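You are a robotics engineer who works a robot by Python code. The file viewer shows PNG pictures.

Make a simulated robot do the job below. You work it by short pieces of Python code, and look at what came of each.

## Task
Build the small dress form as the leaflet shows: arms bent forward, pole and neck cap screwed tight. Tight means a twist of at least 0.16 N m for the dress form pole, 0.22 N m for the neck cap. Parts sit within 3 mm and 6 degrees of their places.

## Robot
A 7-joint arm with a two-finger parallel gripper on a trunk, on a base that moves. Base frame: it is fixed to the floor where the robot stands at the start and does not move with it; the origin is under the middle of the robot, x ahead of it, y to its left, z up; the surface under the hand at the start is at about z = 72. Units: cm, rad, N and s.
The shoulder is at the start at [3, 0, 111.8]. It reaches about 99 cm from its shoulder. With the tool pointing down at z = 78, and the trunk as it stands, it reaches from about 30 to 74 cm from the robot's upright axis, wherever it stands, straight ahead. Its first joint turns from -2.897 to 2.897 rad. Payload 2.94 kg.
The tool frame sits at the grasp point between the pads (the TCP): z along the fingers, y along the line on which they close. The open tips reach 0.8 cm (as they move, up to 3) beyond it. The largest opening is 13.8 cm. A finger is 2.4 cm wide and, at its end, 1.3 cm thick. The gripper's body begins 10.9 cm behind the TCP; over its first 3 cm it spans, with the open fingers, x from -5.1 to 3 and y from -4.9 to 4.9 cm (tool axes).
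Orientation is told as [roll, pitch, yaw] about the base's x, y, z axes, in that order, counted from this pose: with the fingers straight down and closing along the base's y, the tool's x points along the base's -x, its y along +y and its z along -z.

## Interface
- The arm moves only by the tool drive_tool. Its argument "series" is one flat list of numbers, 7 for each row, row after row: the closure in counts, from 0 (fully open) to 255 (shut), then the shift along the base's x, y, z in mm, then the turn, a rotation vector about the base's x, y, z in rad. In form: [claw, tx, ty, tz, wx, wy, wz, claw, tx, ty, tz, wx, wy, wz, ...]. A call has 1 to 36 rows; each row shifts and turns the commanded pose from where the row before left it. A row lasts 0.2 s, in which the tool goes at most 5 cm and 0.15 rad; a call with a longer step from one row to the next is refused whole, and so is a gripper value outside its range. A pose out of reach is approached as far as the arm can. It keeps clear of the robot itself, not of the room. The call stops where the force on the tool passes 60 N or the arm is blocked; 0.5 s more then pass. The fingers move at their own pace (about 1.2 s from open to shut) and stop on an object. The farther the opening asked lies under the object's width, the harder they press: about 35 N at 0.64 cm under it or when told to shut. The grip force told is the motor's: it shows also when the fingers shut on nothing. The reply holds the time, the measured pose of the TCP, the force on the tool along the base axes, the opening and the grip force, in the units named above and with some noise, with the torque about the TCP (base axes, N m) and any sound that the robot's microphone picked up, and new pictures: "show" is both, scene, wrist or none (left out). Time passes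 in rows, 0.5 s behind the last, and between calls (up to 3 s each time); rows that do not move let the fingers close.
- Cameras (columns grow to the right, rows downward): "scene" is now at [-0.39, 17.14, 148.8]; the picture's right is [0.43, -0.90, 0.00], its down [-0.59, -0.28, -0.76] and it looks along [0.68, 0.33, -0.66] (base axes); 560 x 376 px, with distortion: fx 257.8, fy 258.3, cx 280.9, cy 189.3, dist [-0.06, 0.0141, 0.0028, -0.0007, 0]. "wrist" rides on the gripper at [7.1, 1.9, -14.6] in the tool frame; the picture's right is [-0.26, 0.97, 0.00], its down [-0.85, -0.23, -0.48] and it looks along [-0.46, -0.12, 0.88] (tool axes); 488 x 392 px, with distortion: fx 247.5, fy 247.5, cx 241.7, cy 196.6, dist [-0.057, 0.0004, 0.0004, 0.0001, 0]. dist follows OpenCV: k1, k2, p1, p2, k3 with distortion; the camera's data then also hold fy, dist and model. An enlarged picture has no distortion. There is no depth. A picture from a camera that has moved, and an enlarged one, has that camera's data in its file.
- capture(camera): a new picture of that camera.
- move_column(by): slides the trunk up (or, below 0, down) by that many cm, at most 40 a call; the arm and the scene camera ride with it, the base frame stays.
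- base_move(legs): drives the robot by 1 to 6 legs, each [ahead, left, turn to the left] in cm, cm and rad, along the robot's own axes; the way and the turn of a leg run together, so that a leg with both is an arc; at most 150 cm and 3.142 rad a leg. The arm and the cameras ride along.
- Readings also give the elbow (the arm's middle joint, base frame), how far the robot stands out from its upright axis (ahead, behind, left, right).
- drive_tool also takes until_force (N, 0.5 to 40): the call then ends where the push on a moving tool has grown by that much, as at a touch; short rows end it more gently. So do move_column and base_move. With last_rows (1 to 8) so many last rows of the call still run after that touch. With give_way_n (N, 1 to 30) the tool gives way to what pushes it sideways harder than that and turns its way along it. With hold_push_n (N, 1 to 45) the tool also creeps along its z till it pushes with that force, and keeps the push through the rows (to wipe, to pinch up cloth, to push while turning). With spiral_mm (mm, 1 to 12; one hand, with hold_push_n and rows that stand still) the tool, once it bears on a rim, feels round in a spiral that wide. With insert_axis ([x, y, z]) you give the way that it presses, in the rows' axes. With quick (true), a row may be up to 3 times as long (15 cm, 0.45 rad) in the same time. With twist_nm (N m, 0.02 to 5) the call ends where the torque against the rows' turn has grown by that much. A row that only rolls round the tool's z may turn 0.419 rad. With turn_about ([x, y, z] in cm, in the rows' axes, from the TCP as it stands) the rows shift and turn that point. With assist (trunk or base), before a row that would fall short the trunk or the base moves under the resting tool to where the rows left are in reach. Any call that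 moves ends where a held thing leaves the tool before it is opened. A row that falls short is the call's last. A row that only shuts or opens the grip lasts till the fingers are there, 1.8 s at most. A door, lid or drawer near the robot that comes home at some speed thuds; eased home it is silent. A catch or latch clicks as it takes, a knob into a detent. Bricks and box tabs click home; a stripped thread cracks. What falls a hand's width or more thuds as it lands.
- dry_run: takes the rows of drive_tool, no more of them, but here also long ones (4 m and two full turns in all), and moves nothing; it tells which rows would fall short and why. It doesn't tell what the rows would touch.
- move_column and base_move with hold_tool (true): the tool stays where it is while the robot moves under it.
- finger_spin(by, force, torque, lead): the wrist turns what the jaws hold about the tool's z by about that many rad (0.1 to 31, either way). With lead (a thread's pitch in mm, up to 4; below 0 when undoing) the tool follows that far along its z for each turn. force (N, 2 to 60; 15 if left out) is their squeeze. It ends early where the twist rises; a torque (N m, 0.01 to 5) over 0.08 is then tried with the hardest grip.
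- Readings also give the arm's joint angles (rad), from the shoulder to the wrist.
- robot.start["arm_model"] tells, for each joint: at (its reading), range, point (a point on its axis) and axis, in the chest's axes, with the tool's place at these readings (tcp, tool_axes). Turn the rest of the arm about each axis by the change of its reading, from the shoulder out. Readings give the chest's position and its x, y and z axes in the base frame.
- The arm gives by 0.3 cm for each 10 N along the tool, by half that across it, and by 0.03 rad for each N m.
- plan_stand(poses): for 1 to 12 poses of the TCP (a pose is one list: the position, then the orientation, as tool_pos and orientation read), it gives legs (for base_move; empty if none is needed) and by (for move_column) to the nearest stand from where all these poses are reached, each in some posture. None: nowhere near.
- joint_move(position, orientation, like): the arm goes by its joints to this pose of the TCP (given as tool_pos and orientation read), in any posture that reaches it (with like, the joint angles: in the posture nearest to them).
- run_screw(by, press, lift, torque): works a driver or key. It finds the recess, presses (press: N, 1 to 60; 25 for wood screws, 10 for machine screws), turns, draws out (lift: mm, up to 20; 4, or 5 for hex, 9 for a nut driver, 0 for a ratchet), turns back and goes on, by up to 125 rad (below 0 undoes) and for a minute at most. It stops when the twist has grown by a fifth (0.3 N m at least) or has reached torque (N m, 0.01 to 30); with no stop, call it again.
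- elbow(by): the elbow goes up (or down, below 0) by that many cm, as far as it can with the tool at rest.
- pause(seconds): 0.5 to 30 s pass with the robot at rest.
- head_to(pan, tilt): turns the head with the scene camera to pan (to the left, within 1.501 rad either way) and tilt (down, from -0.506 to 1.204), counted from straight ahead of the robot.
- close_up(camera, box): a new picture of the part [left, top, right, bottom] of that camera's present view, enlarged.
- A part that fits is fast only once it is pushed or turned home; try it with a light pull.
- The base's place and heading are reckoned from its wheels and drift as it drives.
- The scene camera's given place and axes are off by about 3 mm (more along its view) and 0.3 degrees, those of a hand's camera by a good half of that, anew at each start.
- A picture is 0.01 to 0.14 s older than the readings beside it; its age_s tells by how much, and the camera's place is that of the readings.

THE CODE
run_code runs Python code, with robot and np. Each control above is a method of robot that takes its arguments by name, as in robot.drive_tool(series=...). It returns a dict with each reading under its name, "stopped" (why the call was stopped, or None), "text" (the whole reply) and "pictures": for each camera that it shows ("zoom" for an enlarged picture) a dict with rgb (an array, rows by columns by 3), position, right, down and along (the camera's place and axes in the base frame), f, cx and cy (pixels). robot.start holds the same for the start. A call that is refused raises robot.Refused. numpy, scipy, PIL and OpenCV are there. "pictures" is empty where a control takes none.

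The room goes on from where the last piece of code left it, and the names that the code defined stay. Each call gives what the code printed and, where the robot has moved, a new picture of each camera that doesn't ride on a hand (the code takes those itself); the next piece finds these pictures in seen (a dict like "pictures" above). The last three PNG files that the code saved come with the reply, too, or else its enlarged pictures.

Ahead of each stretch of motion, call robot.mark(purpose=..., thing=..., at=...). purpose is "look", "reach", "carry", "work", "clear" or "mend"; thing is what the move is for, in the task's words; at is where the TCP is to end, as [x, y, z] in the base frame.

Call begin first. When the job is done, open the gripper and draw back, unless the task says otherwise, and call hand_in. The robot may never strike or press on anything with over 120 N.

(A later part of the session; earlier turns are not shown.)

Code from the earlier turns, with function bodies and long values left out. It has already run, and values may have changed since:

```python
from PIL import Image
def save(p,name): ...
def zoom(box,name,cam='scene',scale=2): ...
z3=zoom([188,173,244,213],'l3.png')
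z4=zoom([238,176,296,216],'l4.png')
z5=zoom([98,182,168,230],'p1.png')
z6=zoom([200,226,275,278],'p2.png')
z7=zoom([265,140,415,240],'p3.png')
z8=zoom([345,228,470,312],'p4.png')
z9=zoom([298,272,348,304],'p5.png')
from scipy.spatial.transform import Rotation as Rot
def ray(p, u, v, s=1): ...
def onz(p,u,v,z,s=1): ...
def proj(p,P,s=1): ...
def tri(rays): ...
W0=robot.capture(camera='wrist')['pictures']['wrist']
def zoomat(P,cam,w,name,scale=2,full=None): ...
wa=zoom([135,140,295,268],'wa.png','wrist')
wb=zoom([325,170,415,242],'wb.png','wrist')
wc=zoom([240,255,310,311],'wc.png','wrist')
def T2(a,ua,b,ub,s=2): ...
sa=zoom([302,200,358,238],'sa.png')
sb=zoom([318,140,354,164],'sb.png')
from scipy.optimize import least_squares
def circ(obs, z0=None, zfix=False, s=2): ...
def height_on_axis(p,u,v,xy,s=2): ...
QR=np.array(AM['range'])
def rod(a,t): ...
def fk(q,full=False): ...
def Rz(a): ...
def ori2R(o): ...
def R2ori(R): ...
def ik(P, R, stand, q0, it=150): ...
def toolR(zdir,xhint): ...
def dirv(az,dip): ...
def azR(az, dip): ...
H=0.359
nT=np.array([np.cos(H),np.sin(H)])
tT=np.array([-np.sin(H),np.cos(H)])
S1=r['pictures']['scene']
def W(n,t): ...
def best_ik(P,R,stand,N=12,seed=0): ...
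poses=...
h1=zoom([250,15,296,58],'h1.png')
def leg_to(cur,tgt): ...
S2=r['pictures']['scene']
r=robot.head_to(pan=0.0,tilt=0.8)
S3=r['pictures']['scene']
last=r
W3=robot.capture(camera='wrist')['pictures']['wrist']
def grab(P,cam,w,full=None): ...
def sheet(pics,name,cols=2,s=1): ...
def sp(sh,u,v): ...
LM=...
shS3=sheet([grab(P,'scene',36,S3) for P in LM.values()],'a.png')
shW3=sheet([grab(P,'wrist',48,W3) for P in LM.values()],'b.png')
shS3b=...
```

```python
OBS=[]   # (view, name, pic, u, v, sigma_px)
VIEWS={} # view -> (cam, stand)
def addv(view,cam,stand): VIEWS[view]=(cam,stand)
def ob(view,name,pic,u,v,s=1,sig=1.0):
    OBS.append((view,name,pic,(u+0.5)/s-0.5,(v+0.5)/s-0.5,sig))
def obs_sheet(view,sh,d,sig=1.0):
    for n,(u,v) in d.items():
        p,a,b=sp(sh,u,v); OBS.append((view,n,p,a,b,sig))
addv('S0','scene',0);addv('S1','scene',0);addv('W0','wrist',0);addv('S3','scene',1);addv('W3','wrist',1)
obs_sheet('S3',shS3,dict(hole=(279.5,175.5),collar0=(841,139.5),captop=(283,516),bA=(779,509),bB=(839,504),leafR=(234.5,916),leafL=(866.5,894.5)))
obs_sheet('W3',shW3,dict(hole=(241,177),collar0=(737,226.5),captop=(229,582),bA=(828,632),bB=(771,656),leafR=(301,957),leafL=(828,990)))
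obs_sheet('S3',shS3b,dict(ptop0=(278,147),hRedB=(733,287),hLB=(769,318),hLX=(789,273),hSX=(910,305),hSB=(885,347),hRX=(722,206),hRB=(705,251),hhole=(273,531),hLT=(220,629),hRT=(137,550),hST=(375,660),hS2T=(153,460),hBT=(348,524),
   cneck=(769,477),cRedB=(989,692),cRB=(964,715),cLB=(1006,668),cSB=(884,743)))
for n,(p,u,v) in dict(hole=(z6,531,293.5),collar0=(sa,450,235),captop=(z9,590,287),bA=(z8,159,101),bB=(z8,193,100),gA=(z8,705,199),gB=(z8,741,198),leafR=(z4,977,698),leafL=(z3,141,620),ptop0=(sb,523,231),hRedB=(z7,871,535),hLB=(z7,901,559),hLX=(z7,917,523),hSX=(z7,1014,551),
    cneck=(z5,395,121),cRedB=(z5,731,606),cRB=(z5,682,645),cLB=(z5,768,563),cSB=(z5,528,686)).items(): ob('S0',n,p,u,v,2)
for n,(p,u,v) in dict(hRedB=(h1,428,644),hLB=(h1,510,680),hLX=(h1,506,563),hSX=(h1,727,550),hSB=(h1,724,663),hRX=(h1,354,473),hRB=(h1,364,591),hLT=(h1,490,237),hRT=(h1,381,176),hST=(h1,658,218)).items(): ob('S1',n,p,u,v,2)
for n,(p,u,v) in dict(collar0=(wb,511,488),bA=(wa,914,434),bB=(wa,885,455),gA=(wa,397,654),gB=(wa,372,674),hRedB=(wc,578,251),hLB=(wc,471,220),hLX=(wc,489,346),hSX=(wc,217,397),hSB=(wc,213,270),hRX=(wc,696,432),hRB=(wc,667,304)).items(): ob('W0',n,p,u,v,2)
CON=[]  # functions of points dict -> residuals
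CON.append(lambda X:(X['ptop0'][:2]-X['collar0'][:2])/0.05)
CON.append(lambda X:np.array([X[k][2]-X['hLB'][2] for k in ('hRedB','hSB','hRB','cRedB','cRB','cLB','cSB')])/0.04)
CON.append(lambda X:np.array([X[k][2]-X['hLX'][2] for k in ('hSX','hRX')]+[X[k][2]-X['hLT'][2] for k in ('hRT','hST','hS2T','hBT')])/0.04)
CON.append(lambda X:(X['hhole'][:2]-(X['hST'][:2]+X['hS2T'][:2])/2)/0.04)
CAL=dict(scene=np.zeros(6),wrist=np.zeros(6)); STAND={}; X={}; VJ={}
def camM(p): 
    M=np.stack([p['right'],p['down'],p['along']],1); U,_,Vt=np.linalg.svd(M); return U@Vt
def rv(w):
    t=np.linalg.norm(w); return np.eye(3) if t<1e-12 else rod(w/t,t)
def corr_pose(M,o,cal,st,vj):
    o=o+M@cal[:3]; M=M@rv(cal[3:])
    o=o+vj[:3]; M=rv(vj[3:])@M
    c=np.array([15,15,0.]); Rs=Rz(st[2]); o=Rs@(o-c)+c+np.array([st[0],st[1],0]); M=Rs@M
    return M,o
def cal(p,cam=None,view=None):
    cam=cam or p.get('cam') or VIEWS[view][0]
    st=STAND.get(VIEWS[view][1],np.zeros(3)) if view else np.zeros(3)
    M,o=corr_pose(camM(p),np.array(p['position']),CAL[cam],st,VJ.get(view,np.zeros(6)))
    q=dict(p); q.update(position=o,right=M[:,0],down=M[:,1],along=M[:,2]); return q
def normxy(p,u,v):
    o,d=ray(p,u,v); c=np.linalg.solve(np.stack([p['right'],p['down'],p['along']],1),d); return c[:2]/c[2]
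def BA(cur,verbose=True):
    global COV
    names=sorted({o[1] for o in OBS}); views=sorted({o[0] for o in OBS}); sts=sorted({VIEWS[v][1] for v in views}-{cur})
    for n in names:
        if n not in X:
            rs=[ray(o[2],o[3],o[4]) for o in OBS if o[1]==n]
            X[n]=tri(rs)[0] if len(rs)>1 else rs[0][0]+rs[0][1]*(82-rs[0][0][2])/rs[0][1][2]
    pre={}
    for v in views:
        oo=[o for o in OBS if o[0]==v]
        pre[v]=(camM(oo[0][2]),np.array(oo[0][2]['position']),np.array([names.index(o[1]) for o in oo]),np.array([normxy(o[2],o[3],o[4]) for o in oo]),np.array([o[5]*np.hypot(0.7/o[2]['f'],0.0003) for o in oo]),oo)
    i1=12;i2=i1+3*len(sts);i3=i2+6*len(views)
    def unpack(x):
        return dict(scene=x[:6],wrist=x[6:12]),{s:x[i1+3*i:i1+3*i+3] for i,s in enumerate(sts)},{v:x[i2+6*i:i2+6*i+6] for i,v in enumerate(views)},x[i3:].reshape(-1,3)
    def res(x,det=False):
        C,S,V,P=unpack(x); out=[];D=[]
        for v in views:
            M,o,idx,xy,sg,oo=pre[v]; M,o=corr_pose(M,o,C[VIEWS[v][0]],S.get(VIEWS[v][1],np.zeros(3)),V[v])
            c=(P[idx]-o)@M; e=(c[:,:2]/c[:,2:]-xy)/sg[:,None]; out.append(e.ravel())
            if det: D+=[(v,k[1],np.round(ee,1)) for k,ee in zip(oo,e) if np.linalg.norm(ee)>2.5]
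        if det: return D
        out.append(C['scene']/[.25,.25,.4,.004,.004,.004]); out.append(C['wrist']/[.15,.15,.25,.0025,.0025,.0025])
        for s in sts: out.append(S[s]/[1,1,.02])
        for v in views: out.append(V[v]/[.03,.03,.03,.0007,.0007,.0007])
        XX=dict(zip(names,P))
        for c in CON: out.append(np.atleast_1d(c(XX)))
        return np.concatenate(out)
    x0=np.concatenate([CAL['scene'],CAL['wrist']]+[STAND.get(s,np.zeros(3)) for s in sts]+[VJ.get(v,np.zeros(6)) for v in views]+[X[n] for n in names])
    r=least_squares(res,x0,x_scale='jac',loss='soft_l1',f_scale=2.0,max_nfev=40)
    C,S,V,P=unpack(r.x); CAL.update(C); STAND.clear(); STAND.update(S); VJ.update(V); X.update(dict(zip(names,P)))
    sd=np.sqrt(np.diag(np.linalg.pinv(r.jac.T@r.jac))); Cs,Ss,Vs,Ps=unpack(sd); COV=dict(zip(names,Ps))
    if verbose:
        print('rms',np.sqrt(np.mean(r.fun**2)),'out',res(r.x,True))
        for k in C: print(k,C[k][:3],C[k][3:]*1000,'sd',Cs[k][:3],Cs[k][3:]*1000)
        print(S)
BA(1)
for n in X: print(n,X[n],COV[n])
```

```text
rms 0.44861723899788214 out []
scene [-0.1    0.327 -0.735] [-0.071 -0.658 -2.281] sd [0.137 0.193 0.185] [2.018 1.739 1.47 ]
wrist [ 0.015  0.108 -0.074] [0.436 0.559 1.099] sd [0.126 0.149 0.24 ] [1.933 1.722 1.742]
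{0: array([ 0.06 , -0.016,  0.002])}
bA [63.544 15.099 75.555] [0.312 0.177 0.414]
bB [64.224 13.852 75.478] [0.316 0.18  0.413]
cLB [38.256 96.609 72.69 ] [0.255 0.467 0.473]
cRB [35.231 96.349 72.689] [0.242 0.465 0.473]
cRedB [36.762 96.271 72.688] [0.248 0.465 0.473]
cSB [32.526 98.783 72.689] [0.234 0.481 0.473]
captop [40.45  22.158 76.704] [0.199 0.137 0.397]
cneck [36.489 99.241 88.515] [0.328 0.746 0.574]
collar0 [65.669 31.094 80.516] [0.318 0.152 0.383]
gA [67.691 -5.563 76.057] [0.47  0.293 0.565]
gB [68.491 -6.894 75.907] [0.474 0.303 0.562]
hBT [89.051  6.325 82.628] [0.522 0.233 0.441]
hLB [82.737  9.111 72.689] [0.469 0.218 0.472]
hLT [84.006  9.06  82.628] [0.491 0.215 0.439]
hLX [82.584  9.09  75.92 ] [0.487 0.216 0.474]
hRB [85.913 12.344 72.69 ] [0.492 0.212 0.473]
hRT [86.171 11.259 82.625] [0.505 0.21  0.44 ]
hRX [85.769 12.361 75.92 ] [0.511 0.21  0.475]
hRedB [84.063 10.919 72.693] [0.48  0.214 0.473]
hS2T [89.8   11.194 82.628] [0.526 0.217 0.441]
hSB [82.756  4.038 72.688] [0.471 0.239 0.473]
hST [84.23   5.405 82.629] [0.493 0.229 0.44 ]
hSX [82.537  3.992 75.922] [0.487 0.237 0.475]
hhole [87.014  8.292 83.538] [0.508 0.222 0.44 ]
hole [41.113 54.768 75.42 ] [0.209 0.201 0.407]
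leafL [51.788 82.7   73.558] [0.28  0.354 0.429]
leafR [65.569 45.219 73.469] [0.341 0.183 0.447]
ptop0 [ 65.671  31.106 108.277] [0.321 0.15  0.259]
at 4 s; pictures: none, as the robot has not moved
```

```python
from scipy.interpolate import PchipInterpolator
from scipy.spatial.transform import RotationSpline, Slerp
def claw(w): return float(np.clip(255*(1-w/13.82),0,255))
ST=dict(claw=0.0,last=last)
def pose(r=None):
    r=r or ST['last']; return np.array(r['tool_pos'],float),ori2R(r['orientation'])
def brief(r):
    ST['last']=r
    print({k:r[k] for k in ('clock','tool_pos','orientation','wrist_force','ft_torque','grip_width','gripper_force','joint angles','chest position','stopped') if k in r})
    known=('clock','tool_pos','orientation','wrist_force','ft_torque','grip_width','gripper_force','joint angles','elbow','trunk travel','robot x','stands out','chest','head pan')
    ex=[l for l in r['text'].split('\n') if l and not l.startswith(known)]
    if ex: print('  >>',' | '.join(ex))
    return r
def mkpath(wps,v=3.5,w=0.13,start=None,ease=True):
    # wps: list of (P,R,claw); returns poses
    P0,Rs=start or pose()
    Ps=[P0];Rl=[Rs];Cs=[ST['claw']]
    for P,R,c in wps:
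        Ps.append(Ps[-1] if P is None else np.array(P,float)); Rl.append(Rl[-1] if R is None else R); Cs.append(Cs[-1] if c is None else c)
    Ps=np.array(Ps); RR=Rot.from_matrix(np.array(Rl))
    seg=[max(np.linalg.norm(Ps[i+1]-Ps[i])/v,(RR[i+1]*RR[i].inv()).magnitude()/w,0.3) for i in range(len(Ps)-1)]
    T=np.r_[0,np.cumsum(seg)]; fP=PchipInterpolator(T,Ps); fR=Slerp(T,RR)
    tt=np.linspace(0,T[-1],600); tt[-1]=T[-1]; pp=fP(tt); rr=fR(tt)
    ds=np.maximum(np.linalg.norm(np.diff(pp,axis=0),axis=1)/v,(rr[1:]*rr[:-1].inv()).magnitude()/w)+1e-9; S=np.r_[0,np.cumsum(ds)]
    n=1
    while True:
        wt=np.minimum(1,np.minimum(np.arange(1,n+1),np.arange(n,0,-1))/2.5) if ease else np.ones(n)
        if wt.sum()>=S[-1]-1e-4: break
        n+=1
    s=np.r_[0,np.cumsum(wt)]/wt.sum()*S[-1]; t=np.clip(np.interp(s,S,tt),0,T[-1])
    return fP(t),fR(t),np.interp(t,T,Cs)
def torows(path):
    P,R,C=path
    return [[float(C[i+1]),*map(float,(P[i+1]-P[i])*10),*map(float,(R[i+1]*R[i].inv()).as_rotvec())] for i in range(len(P)-1)]
def flat(rows): return [float(x) for r in rows for x in r]
def drive(rows,**kw):
    for i in range(0,len(rows),36):
        r=robot.drive_tool(series=flat(rows[i:i+36]),**kw); ST['claw']=rows[i:i+36][-1][0]; brief(r)
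        if r['stopped']: break
    return r
def curstand():
    r=ST['last']; c=r['chest position']; a=r['chest axes'][0]; return [c[0],c[1],np.arctan2(a[1],a[0]),c[2]]
def simpath(path,q0=None,stand=None,every=4):
    P,R,C=path; q=np.array(q0 if q0 is not None else ST['last']['joint angles']); stand=stand or curstand()
    for i in range(len(P)):
        q,e=ik(P[i],R[i].as_matrix(),stand,q)
        if i%every==0 or i==len(P)-1 or e>2e-3: print(i,P[i],q,'ERR %.3f'%e if e>2e-3 else '')
    return q
def dry(rows): 
    r=robot.dry_run(series=flat(rows[:36])); print('DRY',r['text']); return r
def down(yaw): return ori2R([0,0,yaw])
def view(cam,name=None,s=2):
    p=robot.capture(camera=cam)['pictures'][cam]; p['cam']=cam
    if name: im=Image.fromarray(p['rgb']); im.resize((im.width*s,im.height*s),Image.LANCZOS).save(name)
    return p
path=mkpath([([52.5,34.2,112.5],down(0.8),claw(9)),([62,31.8,115],down(1.5),claw(4.5)),([65.67,31.1,113],down(1.72),claw(4))])
rows=torows(path); print(len(rows)); simpath(path); dry(rows)
robot.mark(purpose='reach',thing='dress form pole',at=[65.67,31.1,105])
r=drive(rows)
W4=view('wrist','w.png'); S4=view('scene')
shS4=sheet([grab([65.67,31.1,111],'scene',60,S4)],'a.png',1,2)
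```

```text
13
0 [ 49.16  34.84 105.11] [-0.247  0.14   0.044  1.957 -0.006  1.045  0.294] 
4 [ 51.934  34.318 111.995] [-0.193  0.13   0.051  1.762 -0.007  1.25  -0.138] 
8 [ 57.72   32.853 114.527] [-0.099  0.233  0.053  1.557 -0.013  1.352 -0.708] 
12 [ 64.838  31.25  113.598] [ 0.008  0.401  0.084  1.347 -0.033  1.395 -1.241] 
13 [ 65.67  31.1  113.  ] [ 0.02   0.424  0.089  1.329 -0.037  1.389 -1.296] 
DRY every row is in reach
{'clock': 7.4, 'tool_pos': [65.66, 31.01, 113.01], 'orientation': [0.004, -0.002, 1.722], 'wrist_force': [0.3, -0.6, -0.2], 'ft_torque': [0.02, -0.02, 0.03], 'grip_width': 4.08, 'gripper_force': 0.1, 'joint angles': [0.028, 0.424, 0.099, 1.332, -0.04, 1.391, -1.293], 'chest position': [14.04, 9.52, 111.76], 'stopped': None}
  >> joints allow a turn about the tool's z of: [4.887, -1.92]
at 7 s; pictures: scene, w.png, a.png
```

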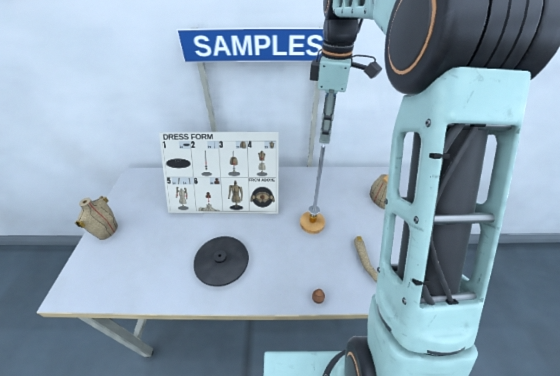

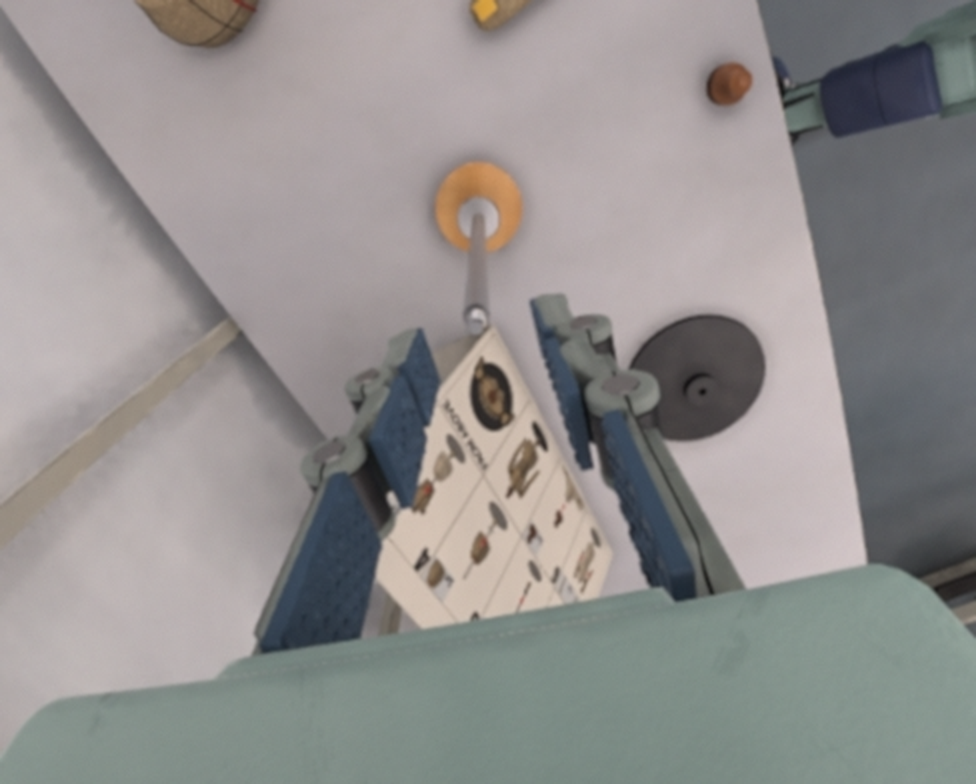

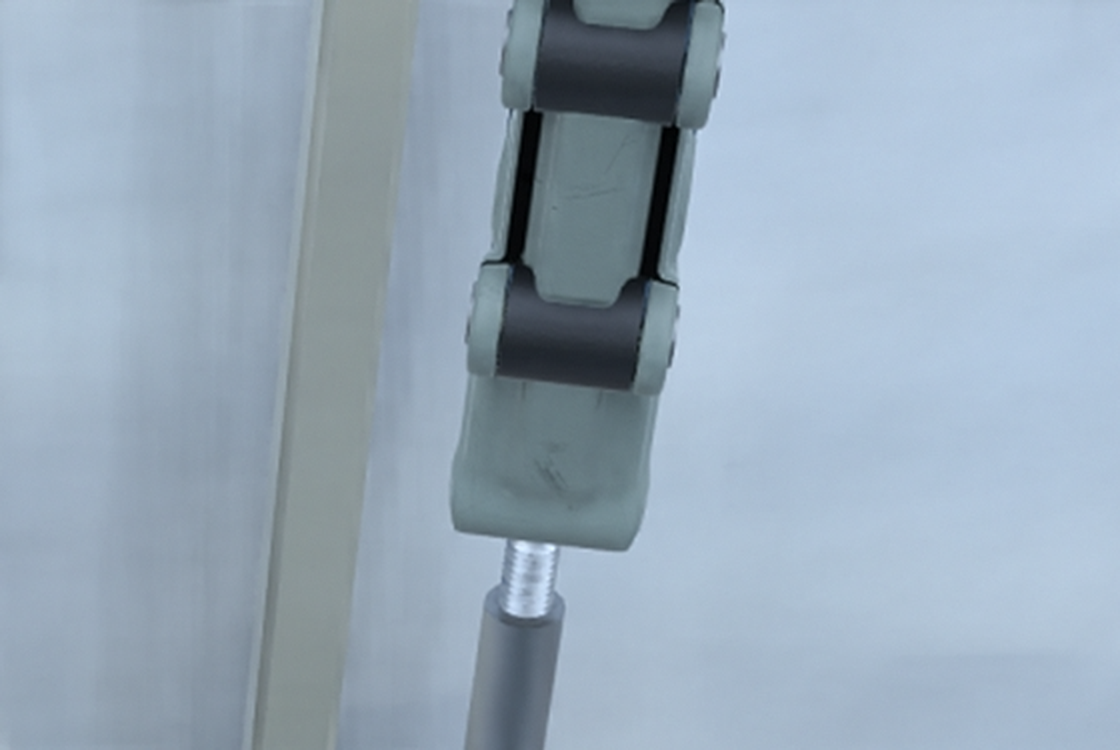

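```python
W4c=cal(W4)
shW4=sheet([grab(X[k],'wrist',40,W4c) for k in ('hole','collar0','captop','bA','ptop0','hLB')],'b.png')
shW4f=sheet([grab((243,195),'wrist',170,W4c)],'c.png',1,2)
Pt,Rt=pose(); T4=(Pt,Rt)
print('cam in tool',Rt.T@(W4['position']-Pt), (Rt.T@camM(W4)).T)
S4c=cal(shS4['pics'][0])
print(proj(S4c,[Pt+Rt@np.array(p) for p in [(0,0,0),(0,3.3,3),(1.2,3.3,3),(-1.2,3.3,3),(0,3.3,0),(0,3.8,-4)]],2), proj(S4c,X['ptop0']-[0,0,1.35],2))
```

```text
cam in tool [  7.079   2.133 -14.606] [[-0.263  0.965  0.001]
 [-0.849 -0.231 -0.475]
 [-0.459 -0.126  0.88 ]]
[[583.901 245.249]
 [535.464 563.62 ]
 [623.234 574.494]
 [448.153 552.804]
 [563.294 377.198]
 [600.327 128.109]] [[524.631 604.444]]
at 7 s; pictures: b.png, c.png
```

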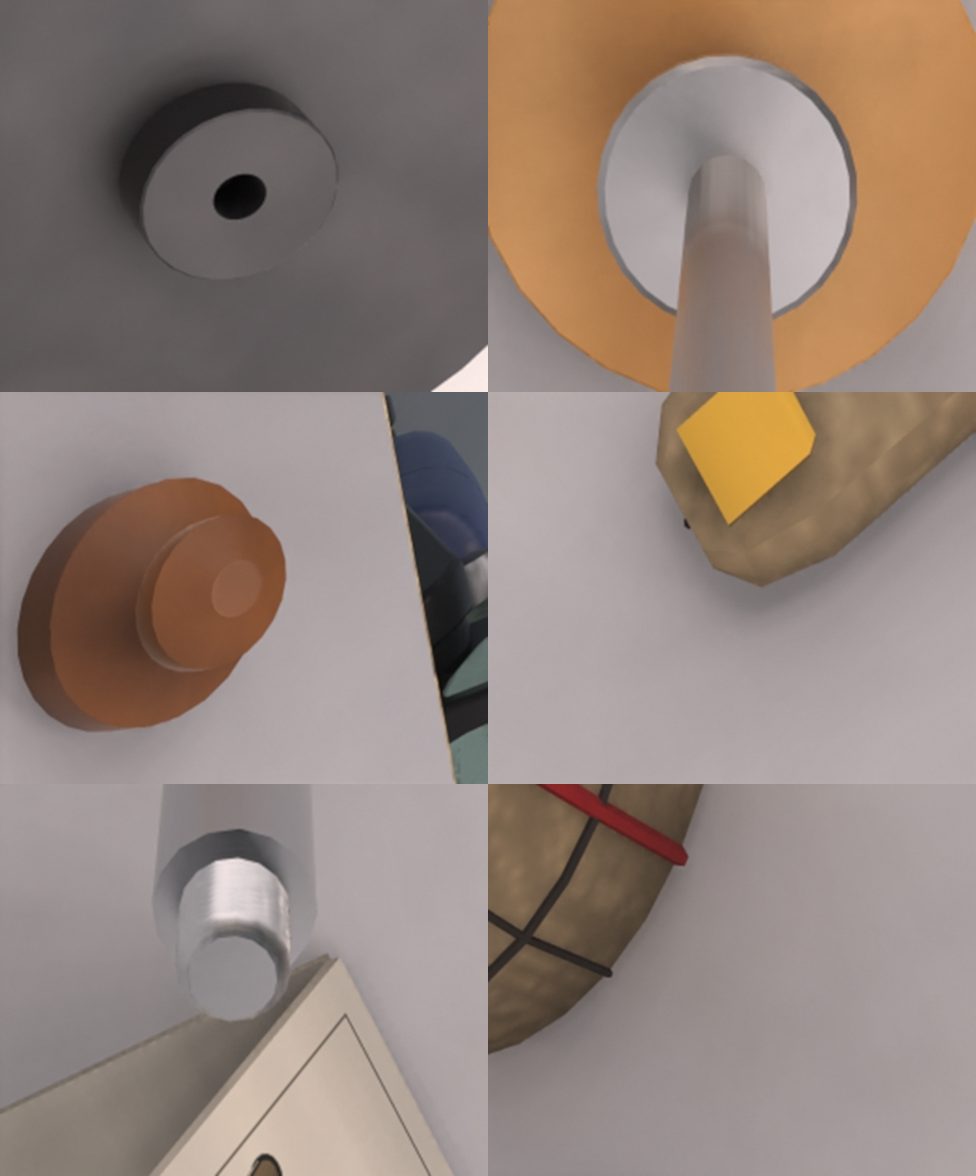

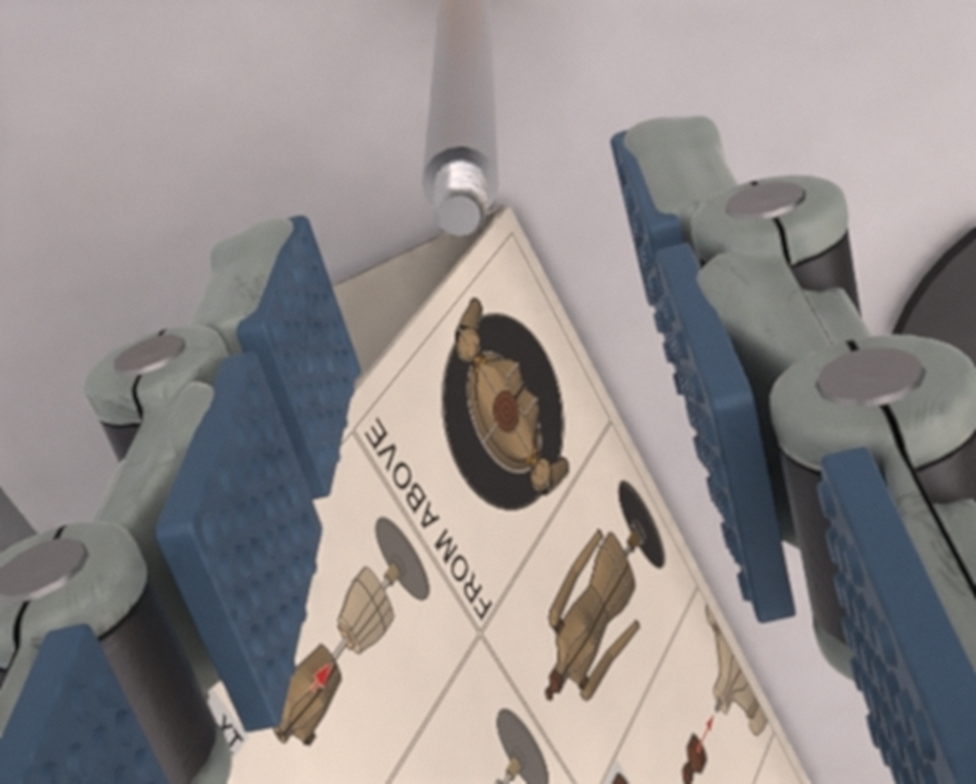

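```python
addv('W4','wrist',1)
obs_sheet('W4',shW4,dict(hole=(240,196.5),collar0=(727.5,192),captop=(237,588),bA=(729,524),bB=(676,430),ptop0=(232.5,977),leafR=(346,1015),hLB=(609,972),hLX=(524,936),hRedB=(683,856)))
BA(1)
for n in ('hole','collar0','ptop0','captop','hLB'): print(n,X[n],COV[n])
CAMP=np.array([7.12,1.92,-14.62]); CAMR=ori2R([0,0,0]).T@camM(W0)
def fkpose(r=None):
    r=r or ST['last']; c=np.array(r['chest position']); A=np.array(r['chest axes']).T; p,R=fk(r['joint angles']); return c+A@p,A@R
def campose(p):
    R=camM(p)@CAMR.T; return np.array(p['position'])-R@CAMP,R
for rr,w in ((robot.start,W0),(last,W3),(ST['last'],W4)):
    for nm,(P,R) in (('read',pose(rr)),('fk',fkpose(rr)),('cam',campose(w))): print(nm,P,np.round(R2ori(R),4).tolist())
print(S4['position'],S4['along'].tolist())
Pt,Rt=campose(W4)
p=cal(shW4f['pics'][0],view='W4')
def ontool(p,u,v,T,axis,val,s=2):
    o,d=ray(p,u,v,s); o=T[1].T@(o-T[0]); d=T[1].T@d; return o+d*(val-o[axis])/d[axis]
for nm,(u,v),x in [('tipL',(303,216),1.15),('tipR',(612,138),1.15),('pinL',(150,354),1.45),('pinR',(766,199),1.45),('pin2L',(35,568),1.45),('pin2R',(870,376),1.45),('distrearL',(268,328),1.15),('midrearL',(185,535),1.15)]:
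    print(nm,ontool(p,u,v,(Pt,Rt),0,x))
print('pole in tool',Rt.T@(X['ptop0']-Pt))
p=cal(shS4['pics'][0],view='S3')
for nm,(u,v),y in [('hingeL',(499,330),3.5),('hingeR',(641,343),3.5),('h2L',(540,60),4),('h2R',(687,72),4),('tipL',(451,500),3.2),('tipR',(644,510),3.2),('poleL',(484,605),0),('poleR',(565,610),0)]:
    print(nm,ontool(p,u,v,(Pt,Rt),1,y))
```

```text
rms 18.024878858945026 out [('S0', 'captop', array([-3.9, -1.9])), ('S0', 'hRedB', array([1.6, 3.2])), ('S0', 'hLB', array([-0.5,  2.6])), ('S0', 'hSX', array([3.3, 4.1])), ('S1', 'hRedB', array([ 0.1, -2.9])), ('S1', 'hLB', array([-1.7, -2. ])), ('S1', 'hLX', array([-2.7,  1. ])), ('S1', 'hSX', array([ 3.1, -0. ])), ('S3', 'captop', array([-0.9,  2.3])), ('S3', 'bA', array([3.6, 1.5])), ('S3', 'bB', array([2.4, 0.9])), ('S3', 'hRedB', array([2.4, 5.2])), ('S3', 'hLB', array([-3.6, -4.6])), ('S3', 'hLX', array([-6.2, -3.4])), ('S3', 'hSX', array([-1.9, -3.1])), ('S3', 'hRX', array([-3.2, -3.5])), ('S3', 'hRB', array([-2.7, -1.3])), ('W0', 'hRedB', array([-4.6, -2.9])), ('W0', 'hLB', array([3., 4.])), ('W0', 'hLX', array([ 3.6, -1. ])), ('W0', 'hRX', array([-2.7, -0.5])), ('W4', 'collar0', array([0.3, 3.5])), ('W4', 'hLB', array([   1.6, -184.2])), ('W4', 'hLX', array([  -0.5, -193.5])), ('W4', 'hRedB', array([-0.8,  5.6]))]
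scene [ 0.079  0.306 -0.295] [-0.683 -2.16  -2.658] sd [0.12  0.191 0.17 ] [1.673 1.542 1.391]
wrist [0.248 0.236 0.135] [ 2.76  -3.041  2.462] sd [0.074 0.117 0.178] [1.001 1.443 1.707]
{0: array([ 0.091, -0.093,  0.005])}
hole [41.275 54.833 75.293] [0.065 0.076 0.271]
collar0 [65.661 31.146 80.548] [0.054 0.055 0.255]
ptop0 [ 65.604  31.207 108.219] [0.058 0.056 0.213]
captop [40.543 22.29  76.808] [0.071 0.067 0.26 ]
hLB [85.905  9.089 69.685] [0.137 0.123 0.324]
read [ 41.67  11.56 105.22] [-0.001, 0.0, 0.002]
fk [ 41.703  11.553 105.108] [0.0002, 0.0004, 0.0009]
cam [ 41.63  11.47 105.23] [0.0, 0.0, 0.0]
read [ 49.16  34.84 105.11] [0.001, 0.0, 0.356]
fk [ 49.128  34.824 105.068] [0.0, 0.0004, 0.3559]
cam [ 49.051  34.74  105.095] [-0.0004, -0.002, 0.3578]
read [ 65.66  31.01 113.01] [0.004, -0.002, 1.722]
fk [ 65.569  30.997 112.962] [0.0036, -0.0005, 1.7184]
cam [ 65.439  31.013 112.994] [0.0043, -0.0017, 1.7221]
[  9.43  22.22 148.11] [0.6546, 0.243, -0.7159]
tipL [ 1.15  -1.92   2.612]
tipR [1.15  2.186 2.463]
pinL [ 1.45 -3.02 -1.43]
pinR [ 1.45   3.485 -1.489]
pin2L [ 1.45  -3.152 -5.258]
pin2R [ 1.45   3.576 -5.345]
distrearL [ 1.15  -1.909 -0.806]
midrearL [ 1.15  -2.072 -4.776]
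pole in tool [-0.16  -0.213  4.774]
hingeL [-0.949  3.5   -0.754]
hingeR [ 0.885  3.5   -0.807]
h2L [-0.882  4.    -4.943]
h2R [ 0.91   4.    -4.997]
tipL [-1.29   3.2    2.154]
tipR [1.278 3.2   1.938]
poleL [-0.716  0.     6.078]
poleR [0.449 0.    5.987]
at 7 s; pictures: none, as the robot has not moved
```

```python
OBS[:]=[(o[0],{'hLB':'hRB','hLX':'hRX'}.get(o[1],o[1]) if o[0]=='W4' else o[1],*o[2:]) for o in OBS]
def fused(r=None,w=None):
    r=r or ST['last']; L=[pose(r),fkpose(r)]+([campose(w)] if w is not None else [])
    wt=[1,1.5,1][:len(L)]
    return np.average([l[0] for l in L],axis=0,weights=wt),Rot.from_matrix([l[1] for l in L]).mean(weights=[1,1.5,1.5][:len(L)]).as_matrix()
def refit(p,T):
    if 'raw' not in p: p['raw']={k:p[k] for k in ('position','right','down','along')}
    M=T[1]@CAMR; p.update(position=T[0]+T[1]@CAMP,right=M[:,0],down=M[:,1],along=M[:,2]); return p
TV={'W0':fused(robot.start,W0),'W3':fused(last,W3),'W4':fused(ST['last'],W4)}
for o in OBS:
    if o[0] in TV: refit(o[2],TV[o[0]])
for k in ('hLB','hLX'): X.pop(k)
BA(1)
for n in ('hole','collar0','ptop0','captop','hLB'): print(n,X[n],COV[n])
Pt,Rt=TV['W4']; print(Pt,R2ori(Rt),'pole in tool',Rt.T@(X['ptop0']-Pt))
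p=cal(refit(shW4f['pics'][0],TV['W4']),'wrist')
for nm,(u,v),x in [('tipL',(303,216),1.2),('tipR',(612,138),1.2),('pinL',(150,354),1.45),('pinR',(766,199),1.45),('pin2L',(35,568),1.45),('pin2R',(870,376),1.45),('distrearL',(268,328),1.2),('midrearL',(185,535),1.2)]:
    print(nm,ontool(p,u,v,(Pt,Rt),0,x))
p=cal(shS4['pics'][0],'scene')
for nm,(u,v),y in [('hingeL',(499,330),3.3),('hingeR',(641,343),3.3),('h2L',(540,60),3.4),('h2R',(687,72),3.4),('tipL',(451,500),3),('tipR',(644,510),3),('poleL',(484,605),0),('poleR',(565,610),0)]:
    print(nm,ontool(p,u,v,(Pt,Rt),1,y))
```

```text
rms 0.45181076514446755 out []
scene [-0.114  0.244 -0.721] [-1.043 -1.188 -1.953] sd [0.109 0.176 0.167] [1.543 1.395 1.28 ]
wrist [0.03  0.167 0.062] [0.894 0.514 0.982] sd [0.062 0.106 0.168] [0.872 1.209 1.544]
{0: array([ 0.033, -0.043,  0.002])}
hole [41.248 54.975 75.1  ] [0.062 0.072 0.248]
collar0 [65.872 31.147 80.237] [0.051 0.052 0.236]
ptop0 [ 65.866  31.178 108.141] [0.052 0.051 0.198]
captop [40.55  22.206 76.445] [0.067 0.063 0.238]
hLB [82.908  9.121 72.451] [0.11  0.104 0.268]
[ 65.558  31.005 112.985] [ 0.004 -0.001  1.721] pole in tool [-0.118 -0.35   4.842]
tipL [ 1.2   -2.081  2.676]
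tipR [1.2   2.054 2.568]
pinL [ 1.45  -3.253 -1.249]
pinR [ 1.45   3.375 -1.258]
pin2L [ 1.45  -3.404 -5.129]
pin2R [ 1.45   3.464 -5.183]
distrearL [ 1.2   -2.083 -0.744]
midrearL [ 1.2   -2.262 -4.731]
hingeL [-0.955  3.3   -0.7  ]
hingeR [ 0.9    3.3   -0.754]
h2L [-0.898  3.4   -4.714]
h2R [ 0.929  3.4   -4.768]
tipL [-1.298  3.     2.241]
tipR [1.299 3.    2.023]
poleL [-0.709  0.     6.048]
poleR [0.465 0.    5.957]
at 7 s; pictures: none, as the robot has not moved
```

```python
def now():
    w=view('wrist'); T=fused(ST['last'],w); ST['T']=T; ST['W']=cal(refit(w,T),'wrist'); return T
def wgrab(P,w):
    return cal(refit(grab(P,'wrist',w,ST['W']),ST['T']),'wrist')
def sgrab(P,w):
    return cal(grab(P,'scene',w,cal(view('scene'))),'scene')
def go(wps,v=3.5,w=0.13,extra=[],ease=True,**kw):
    path=mkpath(wps,v,w,start=now(),ease=ease); r=drive(torows(path)+extra,**kw); T=now(); print('  fused',T[0],np.round(R2ori(T[1]),4).tolist()); return r
def still(c=None,n=1): return [[ST['claw'] if c is None else c,0,0,0,0,0,0]]*n
r=go([([65.85,31.16,110.5],down(1.72),claw(3.5)),([65.868,31.17,105.3],down(1.72),claw(2.4))],v=2.5)
a=sgrab([65.87,31.17,104.5],50); b=wgrab((243,195),120)
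shA=sheet([a],'a.png',1,2); shB=sheet([b],'b.png',1,2)
Pt,Rt=ST['T']; print('pole in tool',Rt.T@(X['ptop0']-Pt),Rt.T@(X['collar0']-Pt)); print(proj(b,X['ptop0'],2))
```

```text
{'clock': 8.9, 'tool_pos': [65.83, 31.2, 105.29], 'orientation': [-0.007, -0.003, 1.72], 'wrist_force': [0.7, -0.6, 0.0], 'ft_torque': [0.03, 0.01, -0.02], 'grip_width': 2.31, 'gripper_force': 0.1, 'joint angles': [0.028, 0.466, 0.099, 1.491, -0.047, 1.18, -1.285], 'chest position': [14.05, 9.53, 111.75], 'stopped': None}
  >> joints allow a turn about the tool's z of: [5.061, -2.443]
  fused [ 65.762  31.23  105.263] [-0.0067, -0.0022, 1.7197]
pole in tool [ 0.06  -0.114 -2.878] [ 0.155  0.072 25.026]
[[458.616 509.619]]
at 9 s; pictures: scene, a.png, b.png
```

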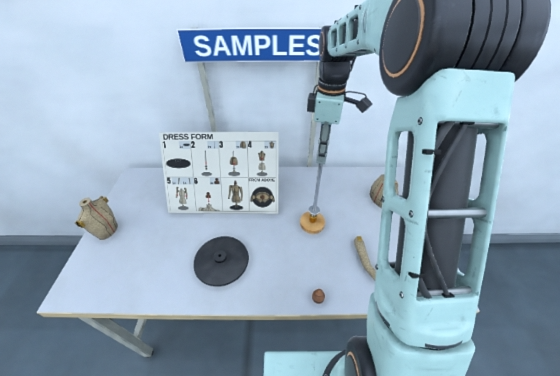

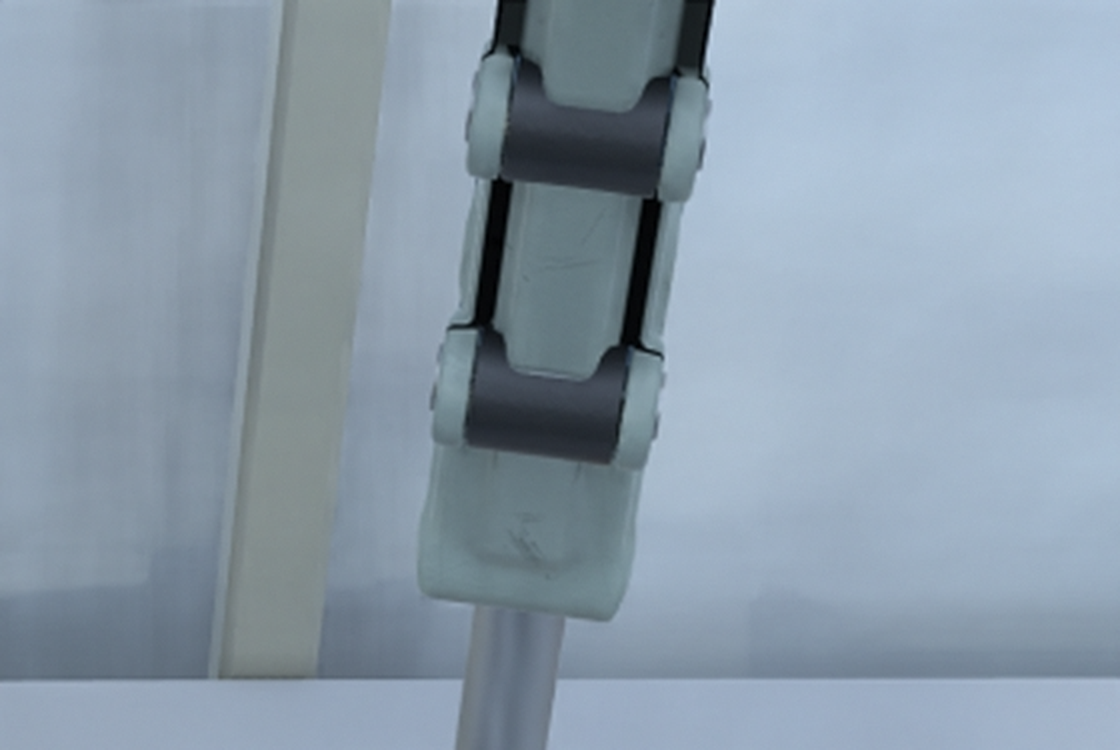

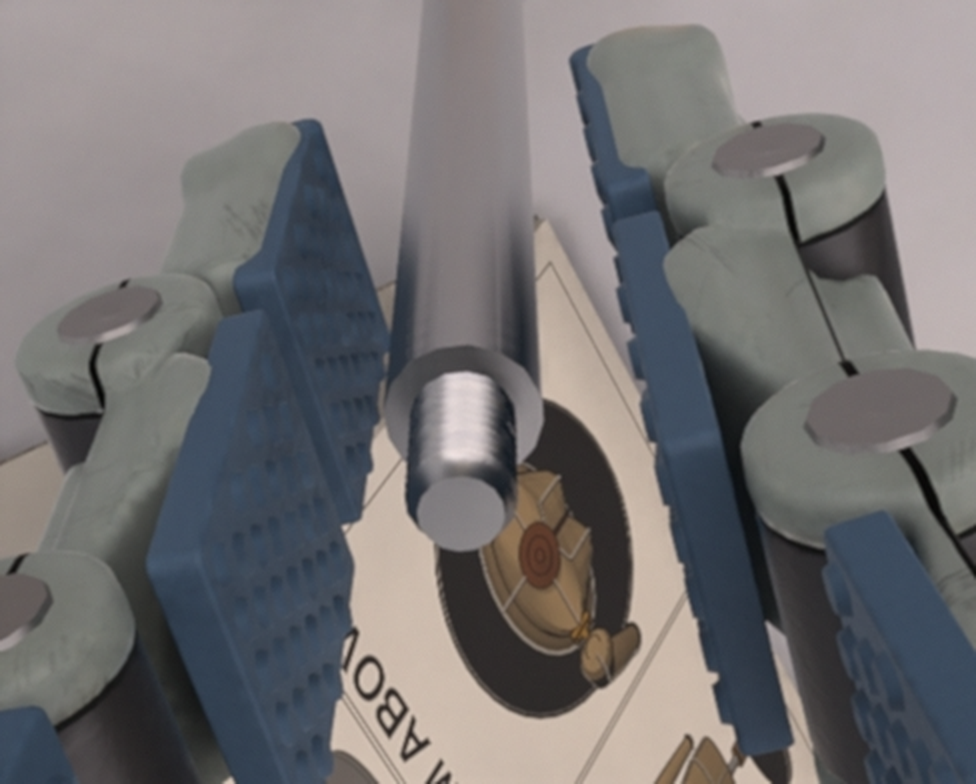

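```python
addv('W5','wrist',1); braw=dict(b); refit(braw,ST['T']); ob('W5','ptop0',braw,461,513,2); ob('W5','leafR',braw,551,262,2)
r=drive(still(255,1)); Tg_pole=now()
robot.mark(purpose='carry',thing='dress form pole',at=[41.25,54.97,106.5])
r=go([(Tg_pole[0]+[0,0,3.2],Tg_pole[1],255)],v=1.5)
a=sgrab([65.87,31.17,79],56); b=wgrab(X['collar0']+[0,0,3.2],50)
shA=sheet([a],'a.png',1,2); shB=sheet([b,wgrab(X['ptop0']+[0,0,3.2],50)],'b.png',2,1)
print(proj(a,X['collar0']+[0,0,3.2],2))
```

```text
{'clock': 9.7, 'tool_pos': [65.85, 31.2, 105.29], 'orientation': [-0.007, -0.003, 1.72], 'wrist_force': [-0.2, 0.3, 0.3], 'ft_torque': [0.0, -0.03, -0.01], 'grip_width': 1.23, 'gripper_force': 34.9, 'joint angles': [0.028, 0.466, 0.099, 1.491, -0.047, 1.18, -1.285], 'chest position': [14.05, 9.53, 111.75], 'stopped': None}
  >> mean force: [0.31, -0.21, 0.36] | joints allow a turn about the tool's z of: [5.061, -2.443]
{'clock': 11.4, 'tool_pos': [65.71, 31.31, 108.52], 'orientation': [-0.007, -0.003, 1.72], 'wrist_force': [0.4, 0.4, -1.8], 'ft_torque': [0.02, -0.03, -0.01], 'grip_width': 1.15, 'gripper_force': 34.9, 'joint angles': [0.03, 0.442, 0.103, 1.433, -0.045, 1.262, -1.286], 'chest position': [14.06, 9.53, 111.75], 'stopped': None}
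  >> joints allow a turn about the tool's z of: [5.061, -1.92]
  fused [ 65.71   31.273 108.506] [-0.0067, -0.0031, 1.7192]
[[585.343 207.759]]
at 11 s; pictures: scene, a.png, b.png
```

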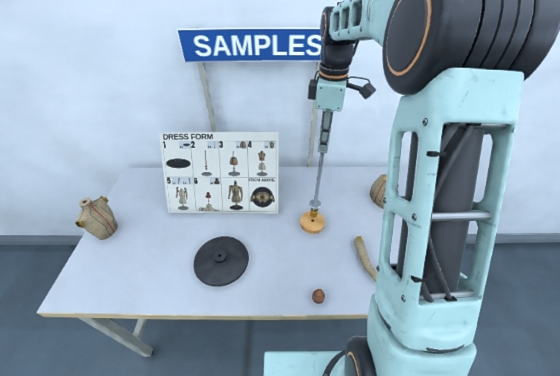

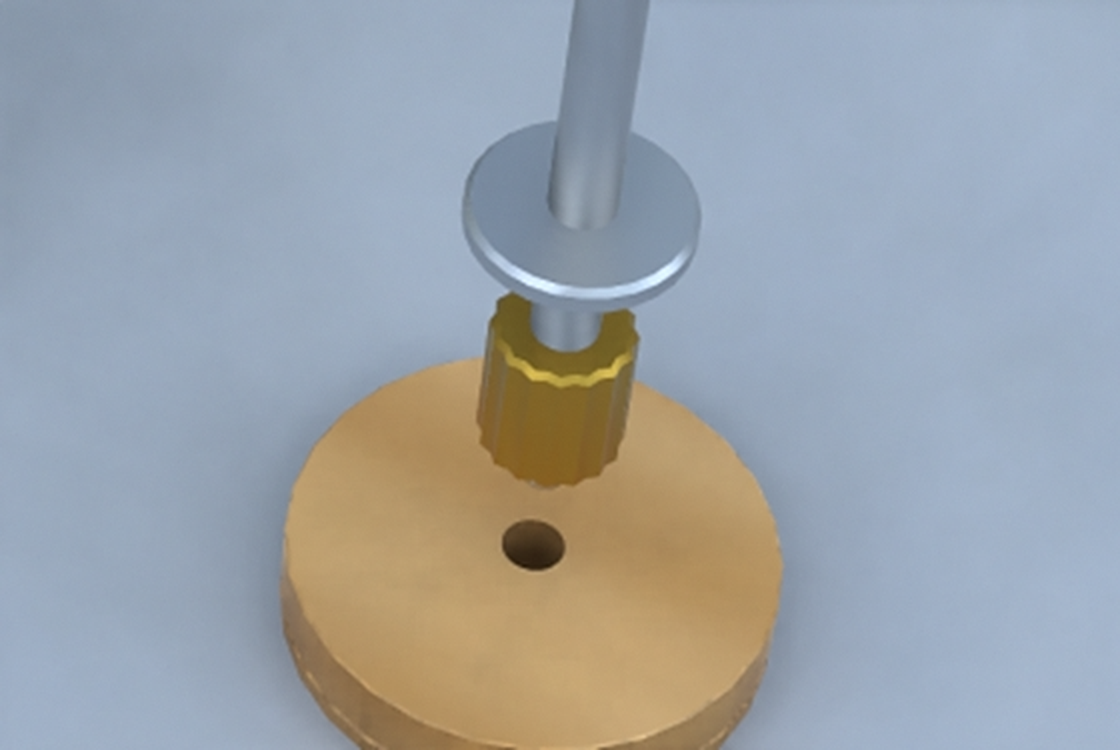

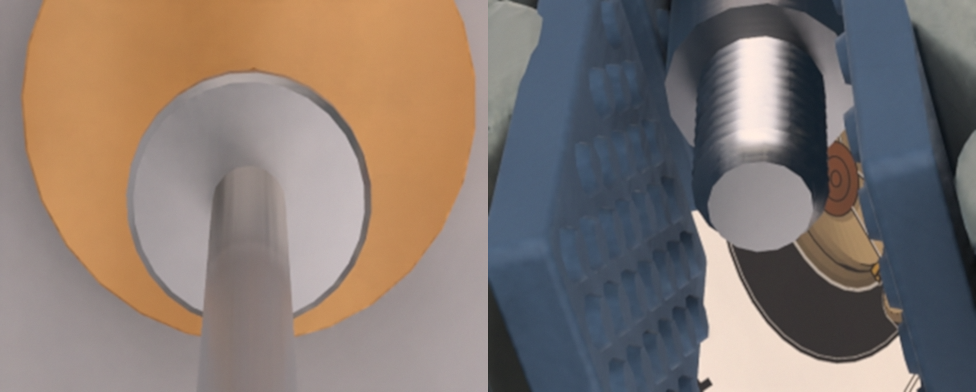

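```python
T=ST['T']
p,u,v=sp(shB,249,202); colT=ontool(p,u,v,T,2,25.03,1)
p,u,v=sp(shB,761,207); topT=ontool(p,u,v,T,2,-2.88,1)
print('collar',colT,'top',topT)
Pc,e=tri([ray(a,581,208,2),ray(*sp(shB,249,202))]); print(Pc,e,T[1].T@(Pc-T[0]))
print('holder top',height_on_axis(a,534,545,(65.87,31.15)))
vd=np.array([65.8-9.45,31.2-22.2]);vd/=np.linalg.norm(vd)
print('stud tip near edge',height_on_axis(a,543,490,Pc[:2]-0.3*vd),'nut bottom near',height_on_axis(a,553,486,Pc[:2]-1.15*vd))
axT=(colT-topT)/np.linalg.norm(colT-topT); tipT=colT+axT*6.9
yaw=3.7; Rg=down(yaw); Pg=X['hole']+[0,0,1.0]-Rg@tipT; print(Pg,tipT)
path=mkpath([([53.5,43,110],down(2.75),255),(Pg+[0.5,-0.5,1.0],down(3.65),255),(Pg,Rg,255)],start=T); simpath(path)
r=go([([53.5,43,110],down(2.75),255),(Pg+[0.5,-0.5,1.0],down(3.65),255),(Pg,Rg,255)])
a=sgrab(X['hole']+[0,0,3],56); b=wgrab(X['hole']+[0,0,3],110)
shA=sheet([a],'a.png',1,2); shB=sheet([b],'b.png',1,2)
shC=sheet([wgrab(X[k],40) for k in ('captop','leafR','leafL')]+[wgrab([65.87,31.15,74.3],40)],'c.png')
```

```text
collar [ 0.134  0.089 25.03 ] top [ 0.02  -0.012 -2.88 ]
[65.796 31.216 83.492] [0.009680984724007965, 0.009680984724012215] [ 0.146  0.091 25.014]
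holder top [65.865 31.183 74.161]
stud tip near edge [65.509 31.109 76.23 ] nut bottom near [64.694 30.816 77.454]
[ 41.051  54.985 108.03 ] [ 0.162  0.114 31.93 ]
0 [ 65.71   31.273 108.506] [ 0.029  0.441  0.103  1.434 -0.045  1.262 -1.286] 
4 [ 61.013  35.783 109.446] [-0.009  0.379  0.204  1.506 -0.078  1.26  -1.552] 
8 [ 54.799  41.752 109.984] [-0.073  0.339  0.334  1.561 -0.115  1.26  -1.866] 
12 [ 47.9    48.352 109.863] [-0.165  0.349  0.467  1.571 -0.163  1.261 -2.147] 
16 [ 41.553  54.483 109.03 ] [-0.269  0.417  0.586  1.528 -0.237  1.268 -2.407] 
17 [ 41.051  54.985 108.03 ] [-0.278  0.433  0.595  1.539 -0.25   1.246 -2.434] 
{'clock': 15.2, 'tool_pos': [41.33, 54.92, 108.2], 'orientation': [-0.003, 0.008, -2.584], 'wrist_force': [0.2, 0.1, -2.3], 'ft_torque': [-0.03, 0.01, -0.01], 'grip_width': 1.15, 'gripper_force': 35.0, 'joint angles': [-0.265, 0.428, 0.606, 1.545, -0.255, 1.239, -2.433], 'chest position': [14.07, 9.69, 111.83], 'stopped': None}
  >> joints allow a turn about the tool's z of: [5.76, -1.222]
  fused [ 41.252  54.977 108.221] [-0.0026, 0.0079, -2.5846]
at 15 s; pictures: scene, a.png, b.png, c.png
```

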